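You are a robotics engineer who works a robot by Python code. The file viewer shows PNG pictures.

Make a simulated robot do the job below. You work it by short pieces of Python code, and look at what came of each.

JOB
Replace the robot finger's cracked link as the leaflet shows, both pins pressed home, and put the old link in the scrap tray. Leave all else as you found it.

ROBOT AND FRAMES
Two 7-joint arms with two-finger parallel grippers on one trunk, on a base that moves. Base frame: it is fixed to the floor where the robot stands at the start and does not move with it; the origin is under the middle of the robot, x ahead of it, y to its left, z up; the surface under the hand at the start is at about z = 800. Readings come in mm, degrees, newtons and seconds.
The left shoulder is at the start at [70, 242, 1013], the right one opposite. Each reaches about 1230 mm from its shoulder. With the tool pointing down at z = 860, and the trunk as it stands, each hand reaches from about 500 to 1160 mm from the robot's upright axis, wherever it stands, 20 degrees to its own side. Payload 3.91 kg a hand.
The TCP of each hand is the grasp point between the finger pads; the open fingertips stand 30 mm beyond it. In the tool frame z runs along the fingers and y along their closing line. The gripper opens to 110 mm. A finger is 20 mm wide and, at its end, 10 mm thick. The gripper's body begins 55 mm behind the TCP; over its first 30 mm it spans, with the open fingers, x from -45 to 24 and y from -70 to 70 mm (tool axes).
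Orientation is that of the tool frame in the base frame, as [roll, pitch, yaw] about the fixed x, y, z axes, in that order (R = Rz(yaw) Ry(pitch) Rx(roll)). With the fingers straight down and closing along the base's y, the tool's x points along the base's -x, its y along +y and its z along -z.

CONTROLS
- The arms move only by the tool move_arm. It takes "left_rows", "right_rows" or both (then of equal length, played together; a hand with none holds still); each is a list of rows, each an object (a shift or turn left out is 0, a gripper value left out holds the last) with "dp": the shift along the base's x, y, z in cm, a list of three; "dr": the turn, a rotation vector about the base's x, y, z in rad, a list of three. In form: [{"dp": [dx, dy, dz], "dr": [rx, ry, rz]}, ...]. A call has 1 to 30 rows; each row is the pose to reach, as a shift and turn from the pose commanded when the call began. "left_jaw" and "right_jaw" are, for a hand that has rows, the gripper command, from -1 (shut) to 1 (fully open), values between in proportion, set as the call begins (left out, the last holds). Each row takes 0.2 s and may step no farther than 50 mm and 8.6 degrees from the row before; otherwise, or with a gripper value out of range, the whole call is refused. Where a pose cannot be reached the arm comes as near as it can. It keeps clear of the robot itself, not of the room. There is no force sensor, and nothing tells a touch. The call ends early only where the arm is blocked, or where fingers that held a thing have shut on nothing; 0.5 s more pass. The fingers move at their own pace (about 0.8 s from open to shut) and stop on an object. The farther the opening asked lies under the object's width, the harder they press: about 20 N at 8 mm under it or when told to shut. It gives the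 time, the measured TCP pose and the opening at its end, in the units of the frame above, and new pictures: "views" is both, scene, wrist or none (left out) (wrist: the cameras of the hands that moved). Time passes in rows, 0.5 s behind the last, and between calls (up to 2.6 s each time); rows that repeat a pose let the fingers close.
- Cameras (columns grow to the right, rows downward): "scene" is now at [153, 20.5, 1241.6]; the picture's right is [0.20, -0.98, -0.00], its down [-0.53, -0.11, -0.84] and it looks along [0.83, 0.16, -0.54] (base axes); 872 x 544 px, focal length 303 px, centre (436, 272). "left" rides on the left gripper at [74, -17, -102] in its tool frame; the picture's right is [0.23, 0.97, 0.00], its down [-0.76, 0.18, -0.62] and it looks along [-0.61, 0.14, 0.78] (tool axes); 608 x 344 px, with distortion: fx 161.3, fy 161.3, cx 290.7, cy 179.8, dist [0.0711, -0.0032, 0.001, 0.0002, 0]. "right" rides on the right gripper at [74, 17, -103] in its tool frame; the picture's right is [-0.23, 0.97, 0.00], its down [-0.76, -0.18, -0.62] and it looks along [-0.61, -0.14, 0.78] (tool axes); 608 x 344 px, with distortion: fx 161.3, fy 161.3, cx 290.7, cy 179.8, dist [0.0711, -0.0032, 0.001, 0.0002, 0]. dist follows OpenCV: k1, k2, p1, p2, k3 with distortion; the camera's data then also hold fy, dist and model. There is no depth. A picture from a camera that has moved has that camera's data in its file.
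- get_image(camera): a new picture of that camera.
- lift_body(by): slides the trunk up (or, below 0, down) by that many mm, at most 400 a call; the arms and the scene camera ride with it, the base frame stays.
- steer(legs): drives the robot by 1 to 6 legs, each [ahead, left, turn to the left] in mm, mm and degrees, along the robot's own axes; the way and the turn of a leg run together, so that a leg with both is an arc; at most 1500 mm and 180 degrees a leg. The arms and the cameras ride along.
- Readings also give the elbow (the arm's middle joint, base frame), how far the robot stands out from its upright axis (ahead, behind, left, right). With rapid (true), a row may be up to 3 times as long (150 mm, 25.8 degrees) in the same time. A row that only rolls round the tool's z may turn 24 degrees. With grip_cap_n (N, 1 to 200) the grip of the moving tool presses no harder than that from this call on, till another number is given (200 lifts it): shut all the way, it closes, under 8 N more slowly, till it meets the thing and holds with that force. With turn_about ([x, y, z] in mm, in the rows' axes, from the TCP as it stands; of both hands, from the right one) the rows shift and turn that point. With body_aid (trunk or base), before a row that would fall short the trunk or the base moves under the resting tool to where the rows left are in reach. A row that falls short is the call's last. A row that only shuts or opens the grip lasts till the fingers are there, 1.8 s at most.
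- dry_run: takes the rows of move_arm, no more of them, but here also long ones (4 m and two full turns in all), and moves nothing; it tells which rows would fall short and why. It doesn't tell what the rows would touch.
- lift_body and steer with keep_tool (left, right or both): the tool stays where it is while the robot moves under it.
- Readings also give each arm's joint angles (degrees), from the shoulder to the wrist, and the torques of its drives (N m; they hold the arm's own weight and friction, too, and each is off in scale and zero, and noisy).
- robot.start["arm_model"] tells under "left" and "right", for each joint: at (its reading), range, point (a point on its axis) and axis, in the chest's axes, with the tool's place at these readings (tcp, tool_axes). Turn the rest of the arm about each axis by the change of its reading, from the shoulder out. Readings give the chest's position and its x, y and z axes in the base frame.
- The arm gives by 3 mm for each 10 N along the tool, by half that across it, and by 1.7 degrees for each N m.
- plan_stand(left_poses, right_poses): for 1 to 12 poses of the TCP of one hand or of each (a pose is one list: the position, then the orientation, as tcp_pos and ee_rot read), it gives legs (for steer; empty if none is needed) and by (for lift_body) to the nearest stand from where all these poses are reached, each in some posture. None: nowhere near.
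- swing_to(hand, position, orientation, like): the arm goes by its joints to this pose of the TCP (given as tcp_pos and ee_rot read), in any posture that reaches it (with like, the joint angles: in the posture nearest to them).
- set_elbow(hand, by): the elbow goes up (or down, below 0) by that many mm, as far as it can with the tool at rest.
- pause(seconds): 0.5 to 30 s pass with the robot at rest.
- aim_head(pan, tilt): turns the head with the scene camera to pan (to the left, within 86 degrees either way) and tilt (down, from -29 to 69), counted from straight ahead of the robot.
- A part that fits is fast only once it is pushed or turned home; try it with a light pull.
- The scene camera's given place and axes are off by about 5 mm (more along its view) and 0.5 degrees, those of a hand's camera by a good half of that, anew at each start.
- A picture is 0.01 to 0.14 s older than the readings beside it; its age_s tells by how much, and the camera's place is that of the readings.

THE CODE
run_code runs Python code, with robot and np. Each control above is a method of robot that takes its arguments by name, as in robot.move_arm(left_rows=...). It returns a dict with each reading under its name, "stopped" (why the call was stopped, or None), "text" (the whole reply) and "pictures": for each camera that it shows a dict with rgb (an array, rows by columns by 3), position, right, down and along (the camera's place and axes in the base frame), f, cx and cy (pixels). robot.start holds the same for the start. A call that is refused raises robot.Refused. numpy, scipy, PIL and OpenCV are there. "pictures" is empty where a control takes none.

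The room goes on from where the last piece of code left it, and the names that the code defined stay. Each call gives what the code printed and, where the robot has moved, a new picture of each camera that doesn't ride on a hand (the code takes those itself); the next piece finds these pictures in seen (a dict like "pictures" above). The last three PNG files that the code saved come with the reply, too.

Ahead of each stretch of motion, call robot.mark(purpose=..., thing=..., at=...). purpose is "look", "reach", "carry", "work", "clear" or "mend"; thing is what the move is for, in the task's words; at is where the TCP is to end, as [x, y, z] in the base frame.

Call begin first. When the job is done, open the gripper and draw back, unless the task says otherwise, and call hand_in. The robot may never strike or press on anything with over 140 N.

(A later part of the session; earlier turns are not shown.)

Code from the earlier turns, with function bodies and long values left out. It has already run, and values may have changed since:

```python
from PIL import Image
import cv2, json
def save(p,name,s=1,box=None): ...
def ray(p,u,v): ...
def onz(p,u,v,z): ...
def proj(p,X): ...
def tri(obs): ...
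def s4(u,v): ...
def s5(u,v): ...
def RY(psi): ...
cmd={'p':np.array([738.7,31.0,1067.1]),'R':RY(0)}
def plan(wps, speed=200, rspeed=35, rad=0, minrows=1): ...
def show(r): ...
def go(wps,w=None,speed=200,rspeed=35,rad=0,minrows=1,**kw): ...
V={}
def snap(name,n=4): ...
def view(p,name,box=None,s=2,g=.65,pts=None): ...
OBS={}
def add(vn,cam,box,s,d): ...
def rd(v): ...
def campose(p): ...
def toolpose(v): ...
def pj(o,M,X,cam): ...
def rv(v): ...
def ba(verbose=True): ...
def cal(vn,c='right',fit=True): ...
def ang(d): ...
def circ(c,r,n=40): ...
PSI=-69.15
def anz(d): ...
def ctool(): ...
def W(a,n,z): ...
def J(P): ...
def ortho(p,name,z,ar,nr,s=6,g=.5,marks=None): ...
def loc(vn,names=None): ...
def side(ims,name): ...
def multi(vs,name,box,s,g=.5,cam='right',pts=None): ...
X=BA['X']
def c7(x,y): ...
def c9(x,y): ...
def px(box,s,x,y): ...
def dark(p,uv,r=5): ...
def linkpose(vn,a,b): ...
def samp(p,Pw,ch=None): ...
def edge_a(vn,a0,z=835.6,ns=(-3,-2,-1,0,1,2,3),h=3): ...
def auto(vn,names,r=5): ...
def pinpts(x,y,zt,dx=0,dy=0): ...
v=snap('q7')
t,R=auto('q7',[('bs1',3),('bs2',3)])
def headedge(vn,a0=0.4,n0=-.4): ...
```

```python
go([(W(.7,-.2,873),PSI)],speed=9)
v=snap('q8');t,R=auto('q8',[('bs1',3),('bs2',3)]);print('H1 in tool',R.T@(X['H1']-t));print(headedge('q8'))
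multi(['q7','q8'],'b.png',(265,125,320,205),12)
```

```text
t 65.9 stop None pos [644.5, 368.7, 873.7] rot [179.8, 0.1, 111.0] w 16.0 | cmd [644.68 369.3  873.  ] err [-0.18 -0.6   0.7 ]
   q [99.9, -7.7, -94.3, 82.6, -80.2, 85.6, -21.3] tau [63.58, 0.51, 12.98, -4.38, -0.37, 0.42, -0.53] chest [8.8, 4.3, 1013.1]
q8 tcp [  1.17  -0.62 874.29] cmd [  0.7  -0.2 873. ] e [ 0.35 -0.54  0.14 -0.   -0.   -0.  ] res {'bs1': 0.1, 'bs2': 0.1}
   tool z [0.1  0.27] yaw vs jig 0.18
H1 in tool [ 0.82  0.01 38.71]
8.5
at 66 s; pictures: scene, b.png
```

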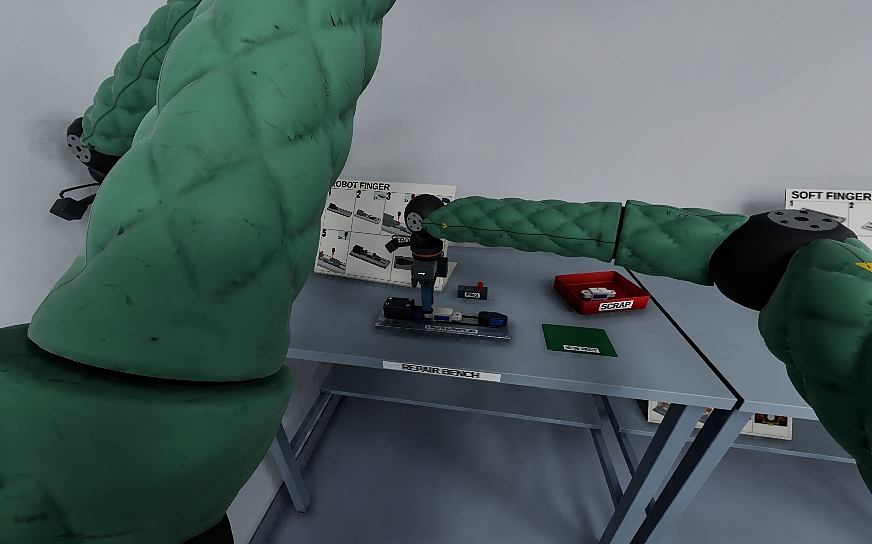

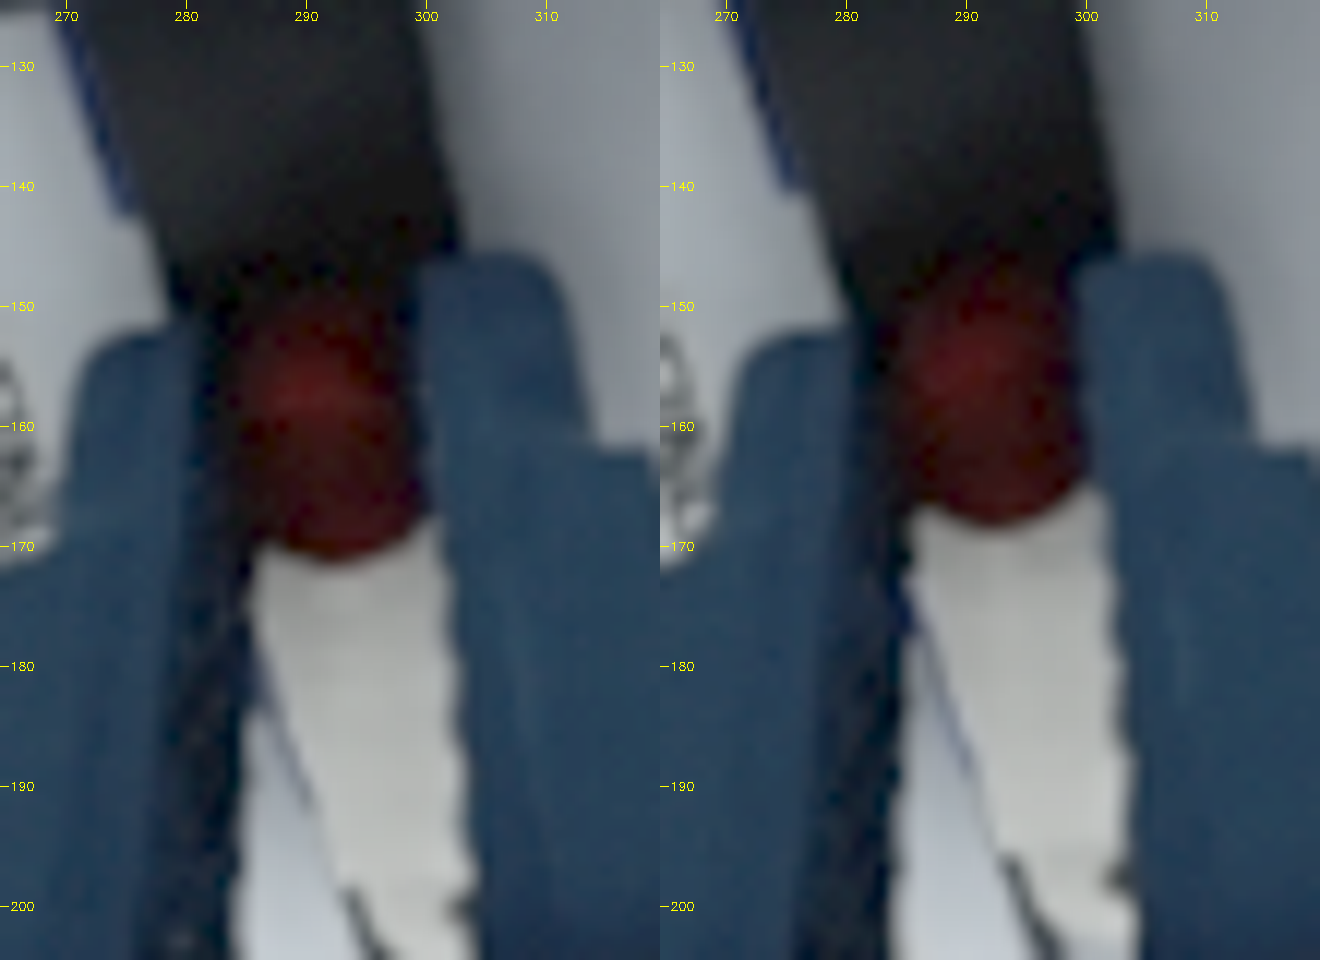

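```python
robot.mark(purpose='clear',thing='inner pin',at=list(W(1,0,895)))
go([(cmd['p'],PSI)],w=42)
v=snap('q9');auto('q9',[('bs1',3),('bs2',3)]);print(headedge('q9'))
robot.mark(purpose='reach',thing='fingertip',at=list(W(152,-1,849)))
go([(W(.7,-.2,898),PSI),(W(151.5,-.3,895),PSI),(W(151.5,-.3,848),PSI)],speed=130,rad=15,grip_cap_n=200)
v=snap('r1');view(v['right'],'a.png',(200,0,380,215),6);view(v['right'],'b.png');multi(['t4','r1'],'c.png',(215,0,335,215),5)
print(J(toolpose(v)[0]))
```

```text
t 66.7 stop None pos [644.6, 369.0, 872.7] rot [179.9, 0.1, 111.0] w 41.8 | cmd [644.68 369.3  873.  ] err [-0.08 -0.3  -0.3 ]
   q [99.9, -7.7, -94.3, 82.5, -80.2, 85.7, -21.5] tau [62.68, 1.99, 12.78, -3.89, -0.52, 0.15, -0.39] chest [8.6, 4.3, 1013.1]
q9 tcp [  1.79  -0.11 874.92] cmd [  0.7  -0.2 873. ] e [ 0.03  0.33 -0.06  0.   -0.   -0.  ] res {'bs1': 0.0, 'bs2': 0.1}
   tool z [0.24 0.08] yaw vs jig 0.15
8.75
t 69.2 stop None pos [695.7, 227.3, 847.6] rot [179.9, 0.1, 111.0] w 41.8 | cmd [698.1  228.28 848.  ] err [-2.4  -0.98 -0.4 ]
   q [98.4, 6.5, -96.2, 92.2, -82.5, 84.4, -26.1] tau [66.53, -0.11, 12.89, -1.8, -0.52, 0.31, -0.3] chest [8.9, 3.3, 1014.0]
[152.65  -2.57 848.64]
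at 69 s; pictures: scene, a.png, b.png, c.png
```

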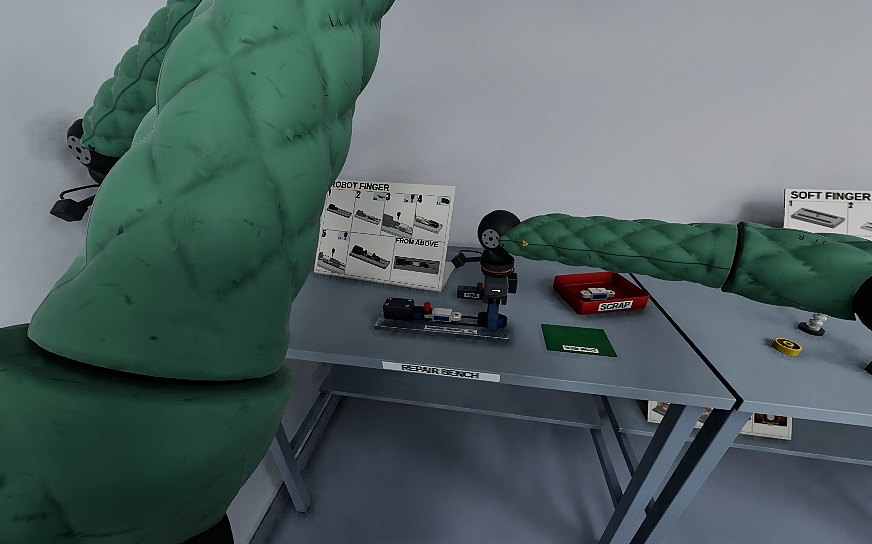

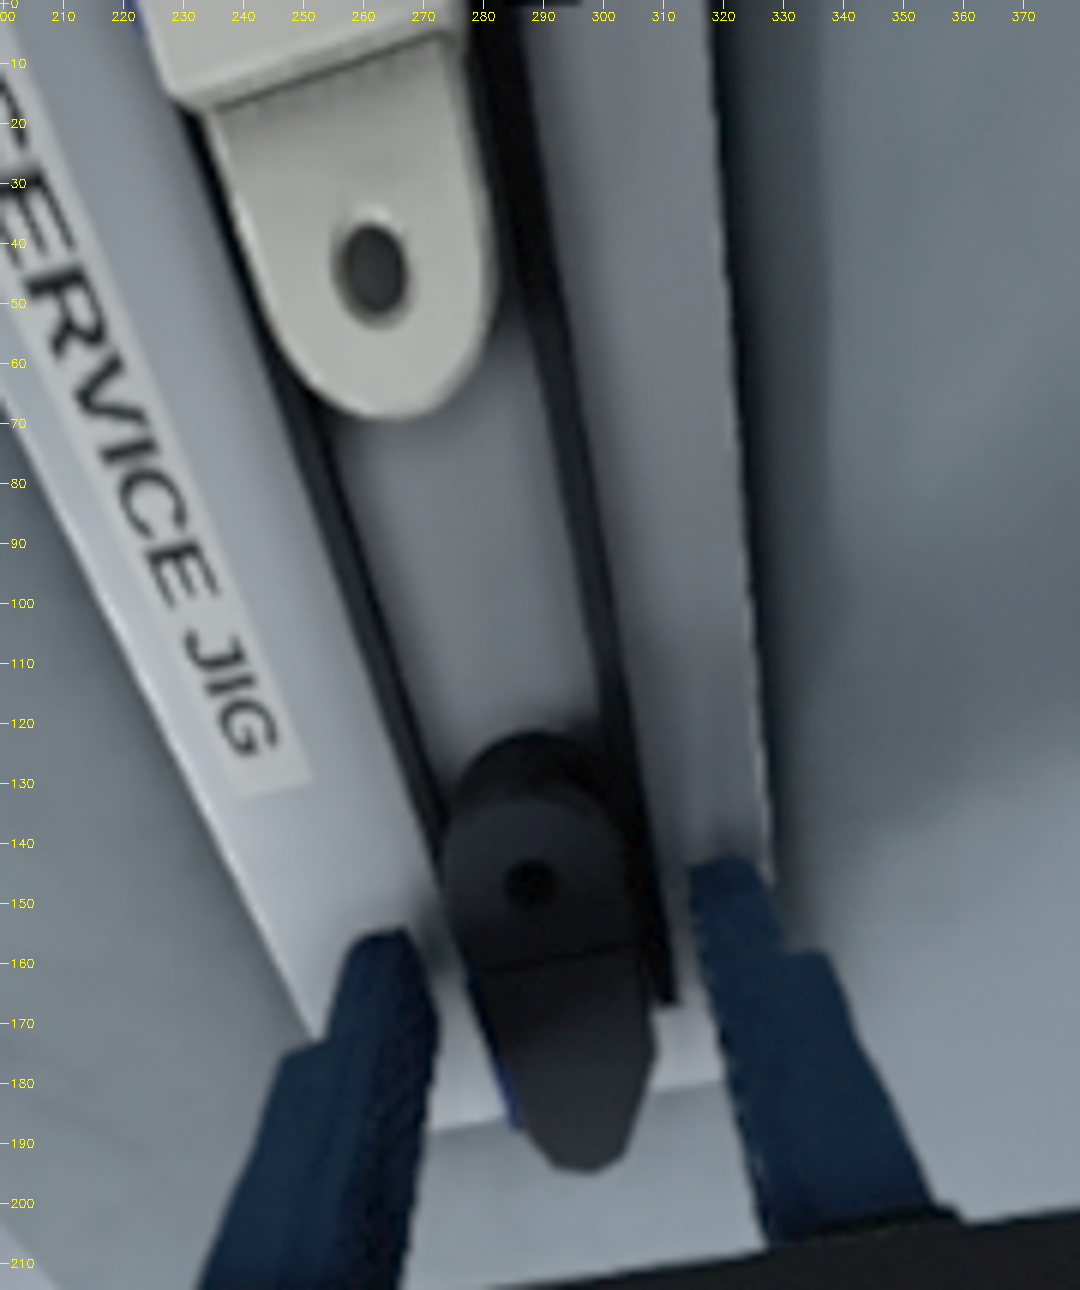

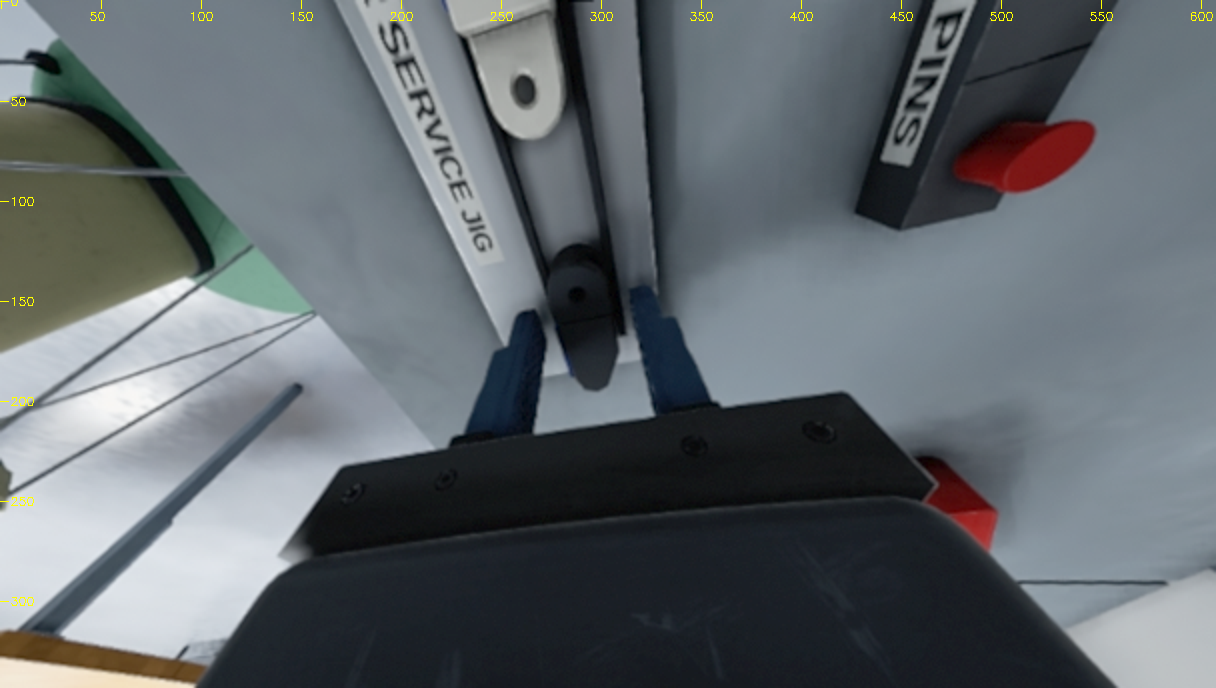

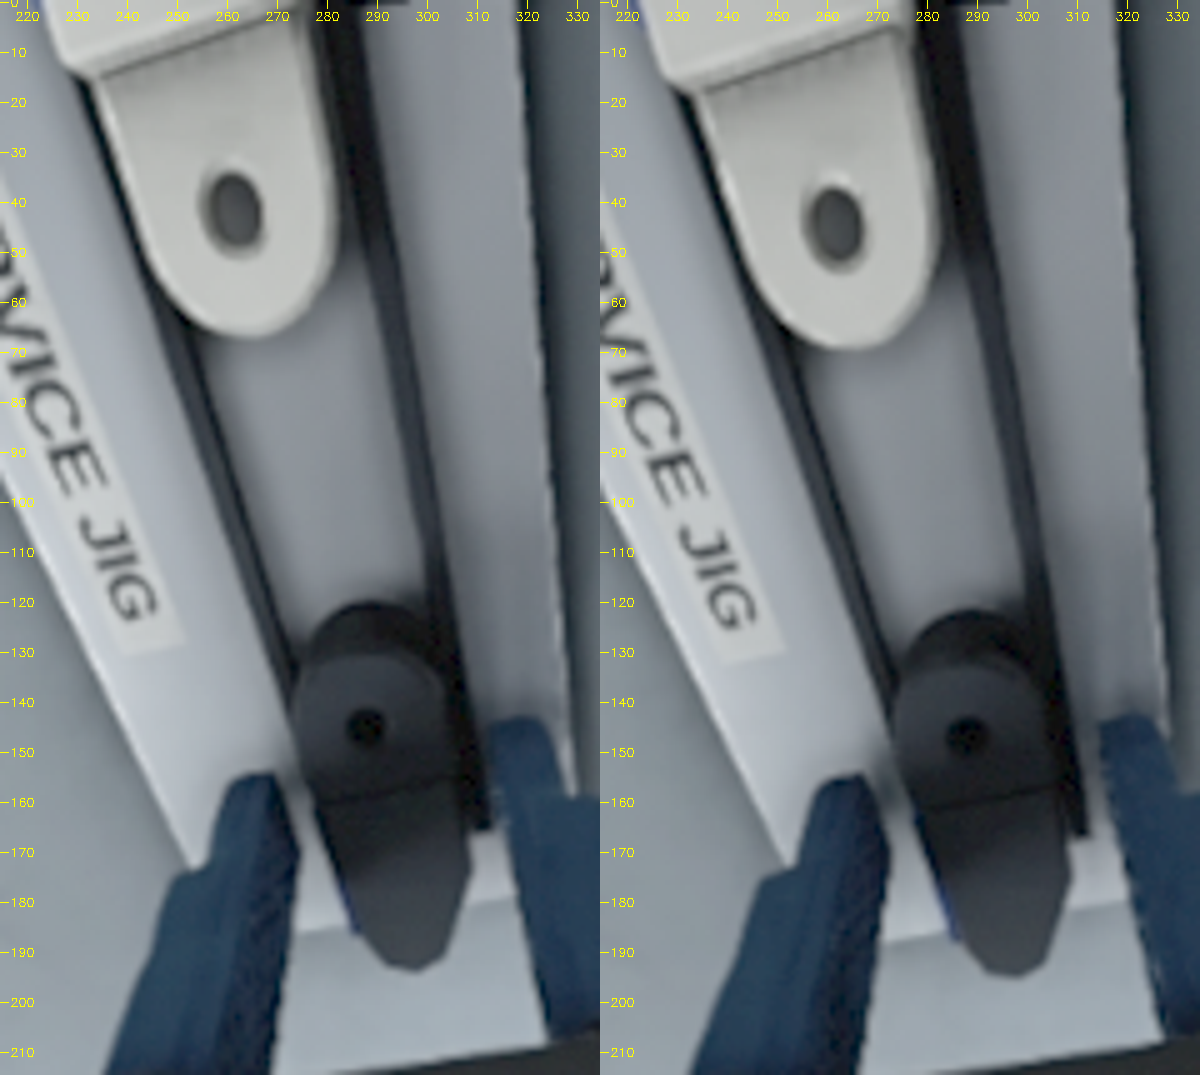

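```python
r=go([(cmd['p'],PSI)],w=0)
v=snap('r2')
robot.mark(purpose='work',thing='fingertip',at=list(W(91,-1.5,849)))
go([(W(118,-.8,847.7),PSI),(W(90.4,-.8,847.7),PSI)],speed=32)
v=snap('r3');view(v['right'],'a.png',(200,0,370,215),6);view(v['right'],'b.png');multi(['t1','r3'],'c.png',(262,110,322,205),11,g=.45)
print(J(toolpose(v)[0]))
```

```text
t 69.7 stop None pos [695.3, 228.0, 849.7] rot [180.0, 0.2, 110.9] w 25.9 | cmd [698.1  228.28 848.  ] err [-2.8  -0.28  1.7 ]
   q [98.5, 6.5, -96.2, 92.2, -82.4, 84.5, -26.0] tau [65.45, -0.13, 12.35, -2.85, -0.58, 0.27, -0.35] chest [8.8, 3.4, 1014.0]
t 72.2 stop None pos [674.9, 283.7, 848.6] rot [179.9, 0.3, 110.9] w 25.8 | cmd [675.95 285.23 847.7 ] err [-1.05 -1.53  0.9 ]
   q [98.3, 0.9, -95.7, 89.1, -82.3, 84.6, -23.4] tau [61.69, 0.98, 11.76, -1.8, -0.32, 0.14, -0.35] chest [8.6, 3.8, 1014.1]
[ 91.62  -1.09 849.13]
at 72 s; pictures: scene, a.png, b.png, c.png
```

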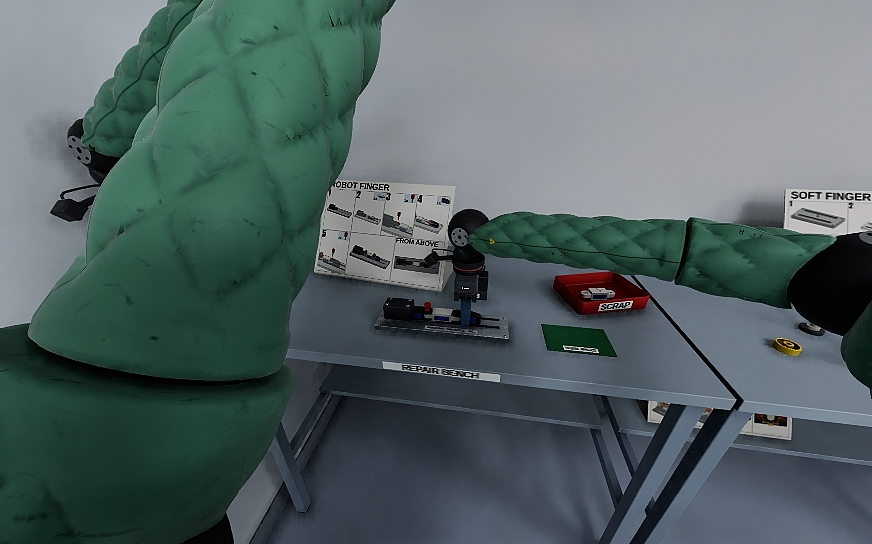

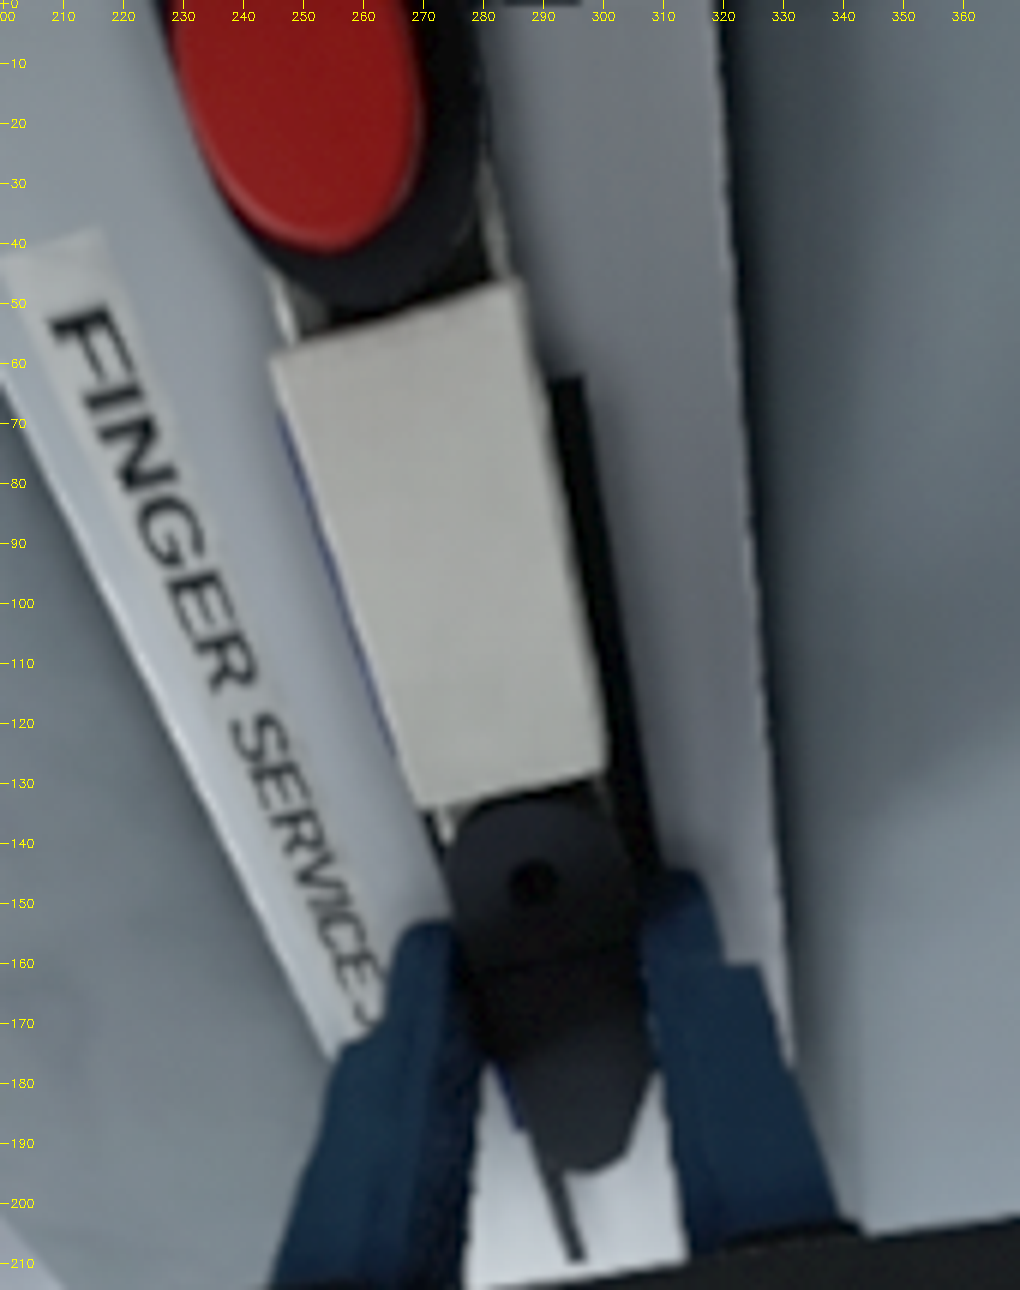

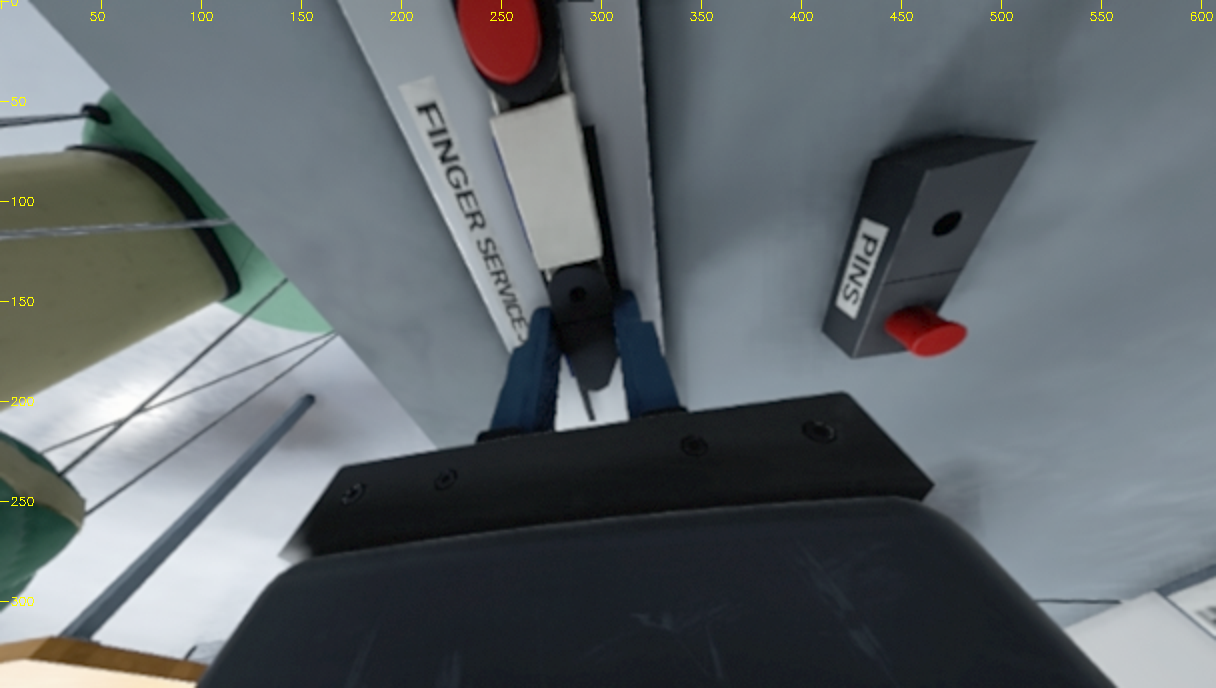

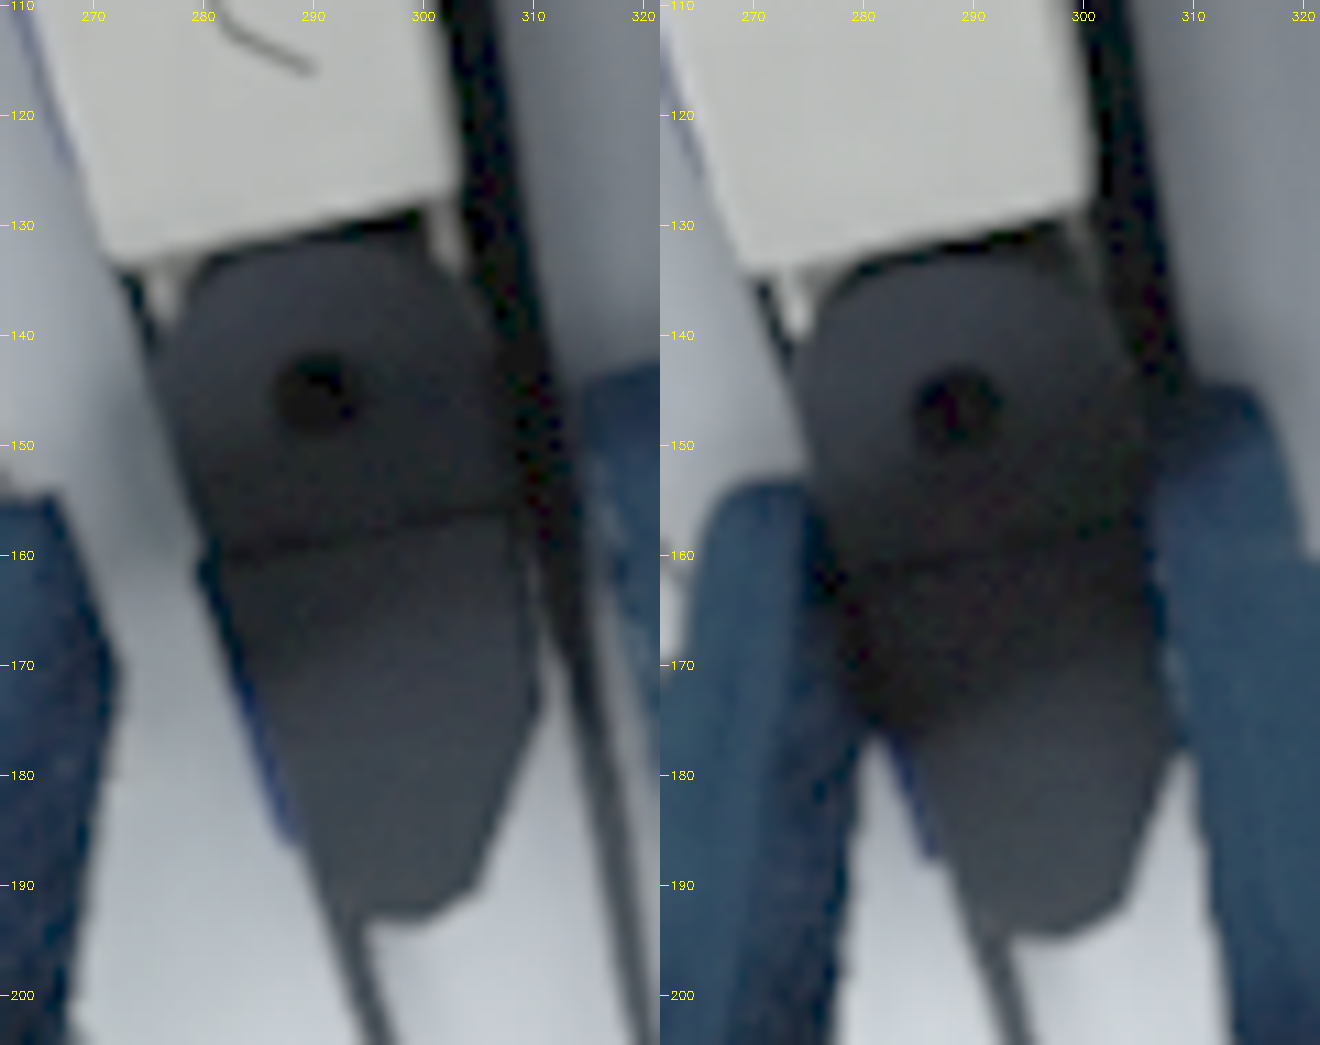

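```python
X['rF0']=W(22.75,-15.05,813.5);X['rB0']=W(22.45,14.6,813.5)
add('r3','right',(200,0),6,dict(railF=(578,1261),rB0=(564,378)))
add('r3','right',(0,0),2,dict(hA=(946.5,223),hd1=(1036,142),hdb1=(873,160),hdb2=(822,330)))
add('t1','right',(0,0),2,dict(hA=(948,223),hd1=(1037,143),hdb1=(875,161),hdb2=(824,329)))
add('t1','right',(200,35),7,dict(rB0=(679,201)))
loc('r3');loc('t1')
def edge_n(vn,n0,as_,z=835.6,h=2.5):
    n=np.arange(n0-h,n0+h+.01,.05);pr=samp(cal(vn),[[W(a,x,z) for x in n] for a in as_]).mean(0)
    return round(n[np.argmax(np.abs(np.gradient(pr)))],2)
def tiprep(k):
    p=cal(k);uv=dark(p,proj(p,X['H2'])[0],6)
    print(k,'hole',J(onz(p,*uv,835.6)),'edges a',edge_a(k,13),edge_a(k,58),'n front',edge_n(k,-12,range(22,30)),edge_n(k,-12,range(42,50)),'back',edge_n(k,12,range(22,30)),edge_n(k,12,range(50,56)))
tiprep('t1');tiprep('r3')
Image.fromarray(np.vstack([ortho(cal(k),None,835.6,(-10,100),(-18,18),12,g=.4) for k in['t1','r3']])).save('a.png')
```

```text
r3 tcp [ 91.42  -1.67 849.04] cmd [ 90.4  -0.8 847.7] e [-0.61 -0.02 -0.09 -0.01  0.02 -0.03] res {'hA': 0.4, 'railF': 0.1, 'hd1': 0.3, 'hdb1': 0.2, 'hdb2': 0.7, 'rB0': 0.3}
   tool z [0.22 0.14] yaw vs jig 0.16
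t1 tcp [ 90.77  -3.36 850.53] cmd [ 91.   -0.5 849. ] e [-0.01  0.24  0.87  0.09  0.01  0.08] res {'hA': 0.2, 'railF': 0.2, 'railB': 0.4, 'hd1': 0.5, 'hdb1': 0.3, 'hdb2': 0.6, 'lk1': 0.1, 'lk2': 0.2, 'lk3': 0.3, 'lk4': 0.3, 'ck1': 0.3, 'ck2': 0.1, 'H2': 0.3, 'rB0': 0.3}
   tool z [0.04 0.04] yaw vs jig 0.18
t1 hole [ 70.5   -0.26 835.6 ] edges a 13.2 57.55 n front -12.15 -12.15 back 11.85 11.8
r3 hole [ 71.83  -0.35 835.6 ] edges a 13.5 57.95 n front -12.2 -12.2 back 12.3 12.1
at 72 s; pictures: a.png
```

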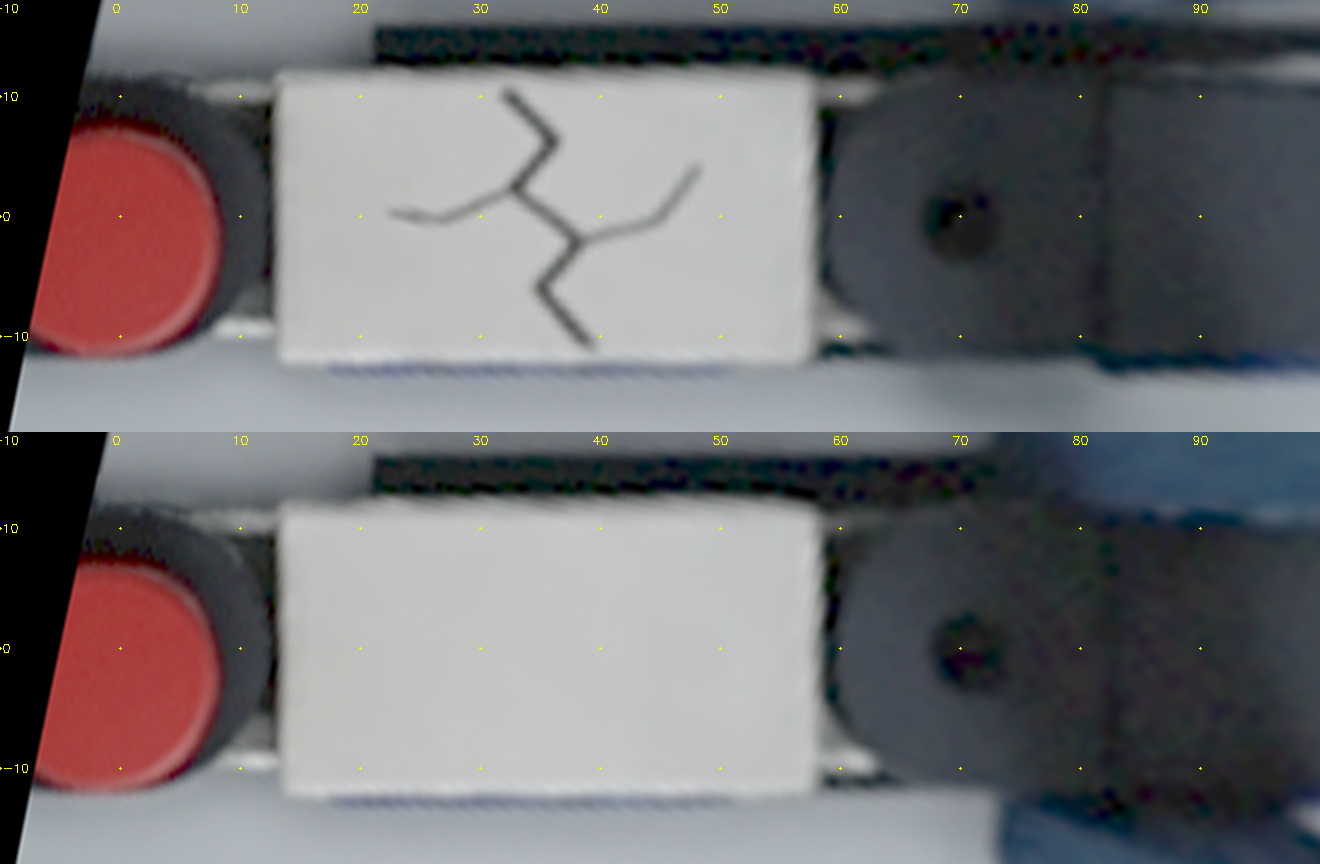

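```python
go([(W(89.2,-.6,847.7),PSI)])
v=snap('r4')
robot.mark(purpose='clear',thing='fingertip',at=list(W(90,-1,890)))
go([(cmd['p'],PSI)],w=38)
v=snap('r5')
def track(src,dst,names,r=6):
    a=V[src]['right']['rgb'].astype(np.float32).mean(2).astype(np.uint8);b=V[dst]['right']['rgb'].astype(np.float32).mean(2).astype(np.uint8)
    p0=np.array([OBS[k][(src,'right')] for k in names],np.float32).reshape(-1,1,2)
    p1,st,_=cv2.calcOpticalFlowPyrLK(a,b,p0,None,winSize=(2*r+1,2*r+1),maxLevel=1)
    for k,q in zip(names,p1[:,0]): OBS[k][(dst,'right')]=(float(q[0]),float(q[1]))
    return loc(dst)
for k in['r4','r5']: track('r3',k,['rB0','hA','hd1','hdb1','hdb2']);tiprep(k)
Image.fromarray(np.vstack([ortho(cal(k),None,835.6,(30,125),(-15,15),14,g=.4) for k in['t1','r4','r5']])).save('a.png')
```

```text
t 72.7 stop None pos [674.3, 286.1, 849.0] rot [180.0, 0.3, 110.9] w 25.8 | cmd [675.71 286.42 847.7 ] err [-1.41 -0.32  1.3 ]
   q [98.2, 0.7, -95.7, 89.0, -82.3, 84.6, -23.5] tau [61.95, 0.84, 12.29, -3.17, -0.52, 0.09, -0.33] chest [8.5, 3.7, 1014.0]
t 73.5 stop None pos [673.8, 286.6, 847.7] rot [-179.9, 0.3, 110.9] w 38.0 | cmd [675.71 286.42 847.7 ] err [-1.91  0.18  0.  ]
   q [98.2, 0.7, -95.7, 88.9, -82.2, 84.7, -23.5] tau [64.96, 1.16, 11.54, -3.32, -0.52, 0.09, -0.24] chest [8.7, 3.8, 1014.0]
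r4 tcp [ 90.2   -1.5  848.74] cmd [ 89.2  -0.6 847.7] e [ 0.52 -0.89  0.13  0.01  0.    0.03] res {'hA': 0.2, 'hd1': 0.5, 'hdb1': 0.2, 'hdb2': 0.5, 'rB0': 0.8}
   tool z [0.25 0.08] yaw vs jig 0.17
r4 hole [ 70.41  -0.03 835.6 ] edges a 13.25 57.55 n front -12.0 -12.0 back 12.4 11.95
r5 tcp [ 89.99  -1.11 848.29] cmd [ 89.2  -0.6 847.7] e [ 0.57  0.32 -0.52  0.01  0.03  0.06] res {'hA': 0.3, 'hd1': 0.6, 'hdb1': 0.2, 'hdb2': 0.4, 'rB0': 0.5}
   tool z [ 0.27 -0.11] yaw vs jig 0.19
r5 hole [ 70.7   -0.14 835.6 ] edges a 13.35 57.75 n front -11.9 -11.85 back 12.55 12.3
at 74 s; pictures: scene, a.png
```

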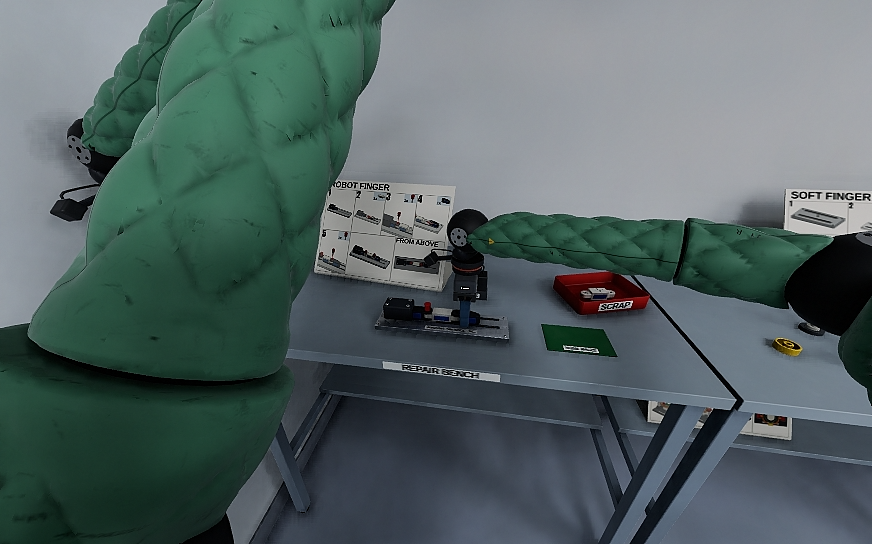

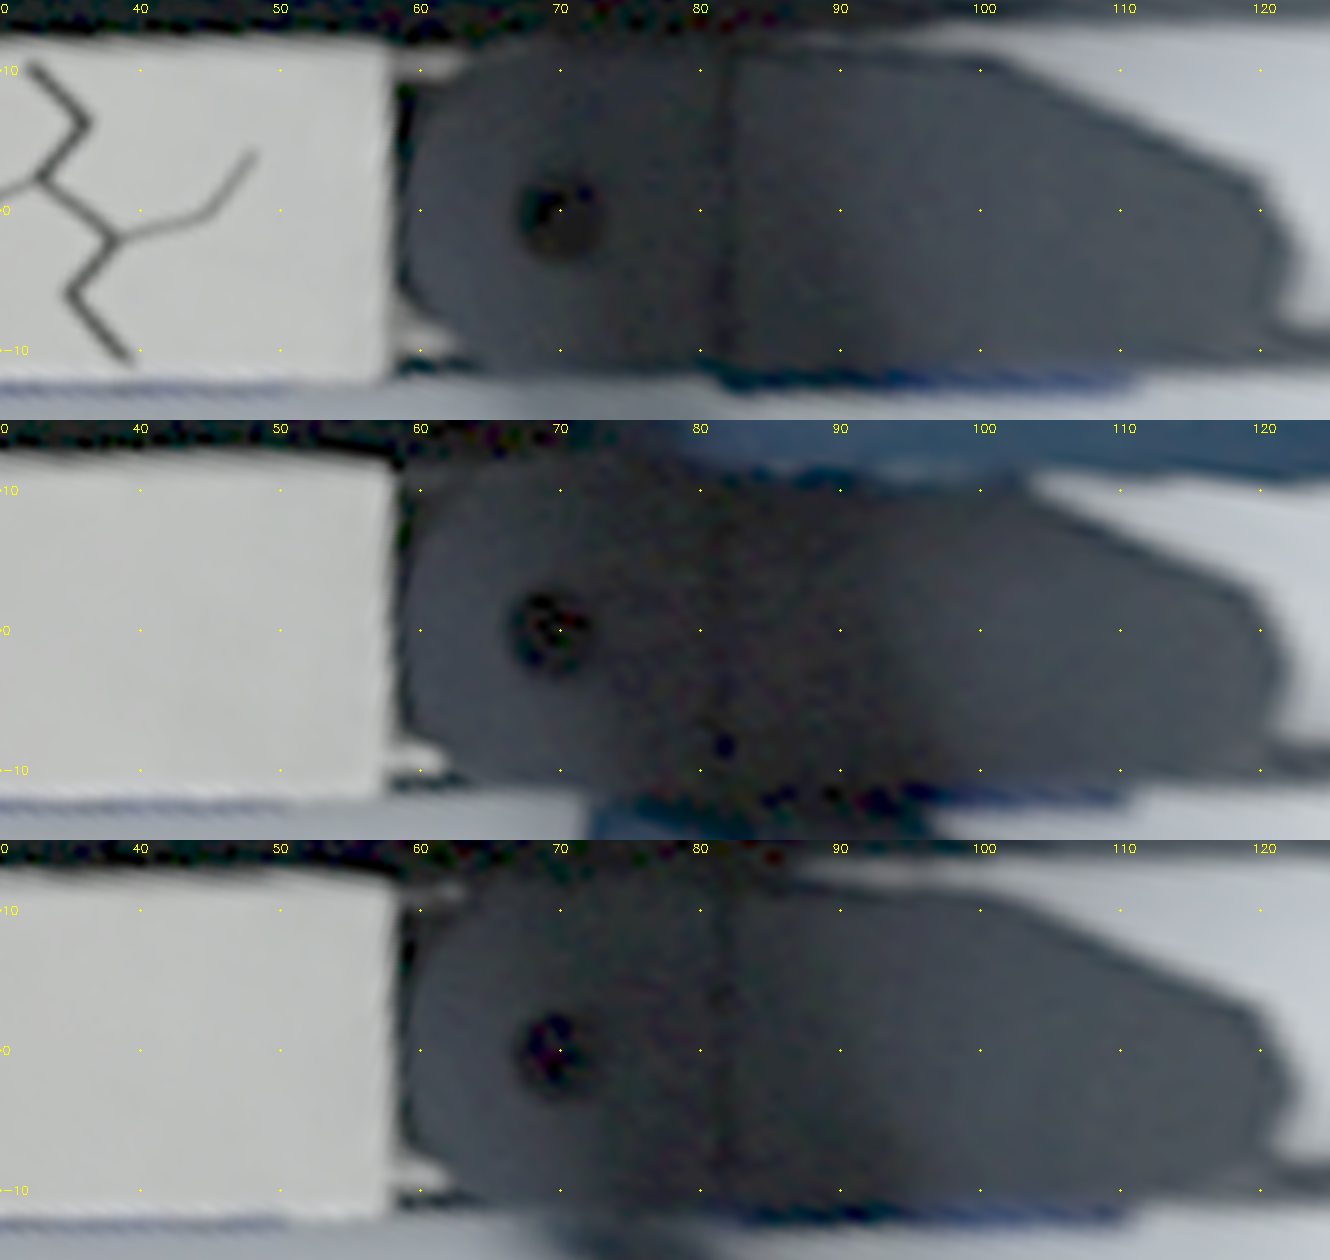

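```python
robot.mark(purpose='reach',thing='outer pin',at=list(W(120.2,130.3,860)))
go([(W(89.2,-.6,893),PSI),(W(119,130.6,893),PSI),(W(119,130.6,859),PSI)],speed=125,rad=16)
v=snap('s1');view(v['right'],'a.png',(220,45,390,220),7,g=.55);view(v['right'],'b.png',(0,0,250,240),5,g=.55);view(V['p2c']['right'],'c.png',(0,0,250,240),5,g=.55)
print(J(toolpose(v)[0]))
```

```text
t 76.0 stop None pos [807.3, 304.7, 859.5] rot [-179.9, 0.3, 110.9] w 38.0 | cmd [808.95 305.12 859.  ] err [-1.65 -0.42  0.5 ]
   q [97.0, -4.9, -95.1, 66.7, -81.9, 87.4, -39.8] tau [70.39, 1.72, 9.69, -3.51, -0.5, 0.22, -0.45] chest [9.9, 4.7, 1013.8]
[120.75 129.61 859.87]
at 76 s; pictures: scene, a.png, b.png, c.png
```

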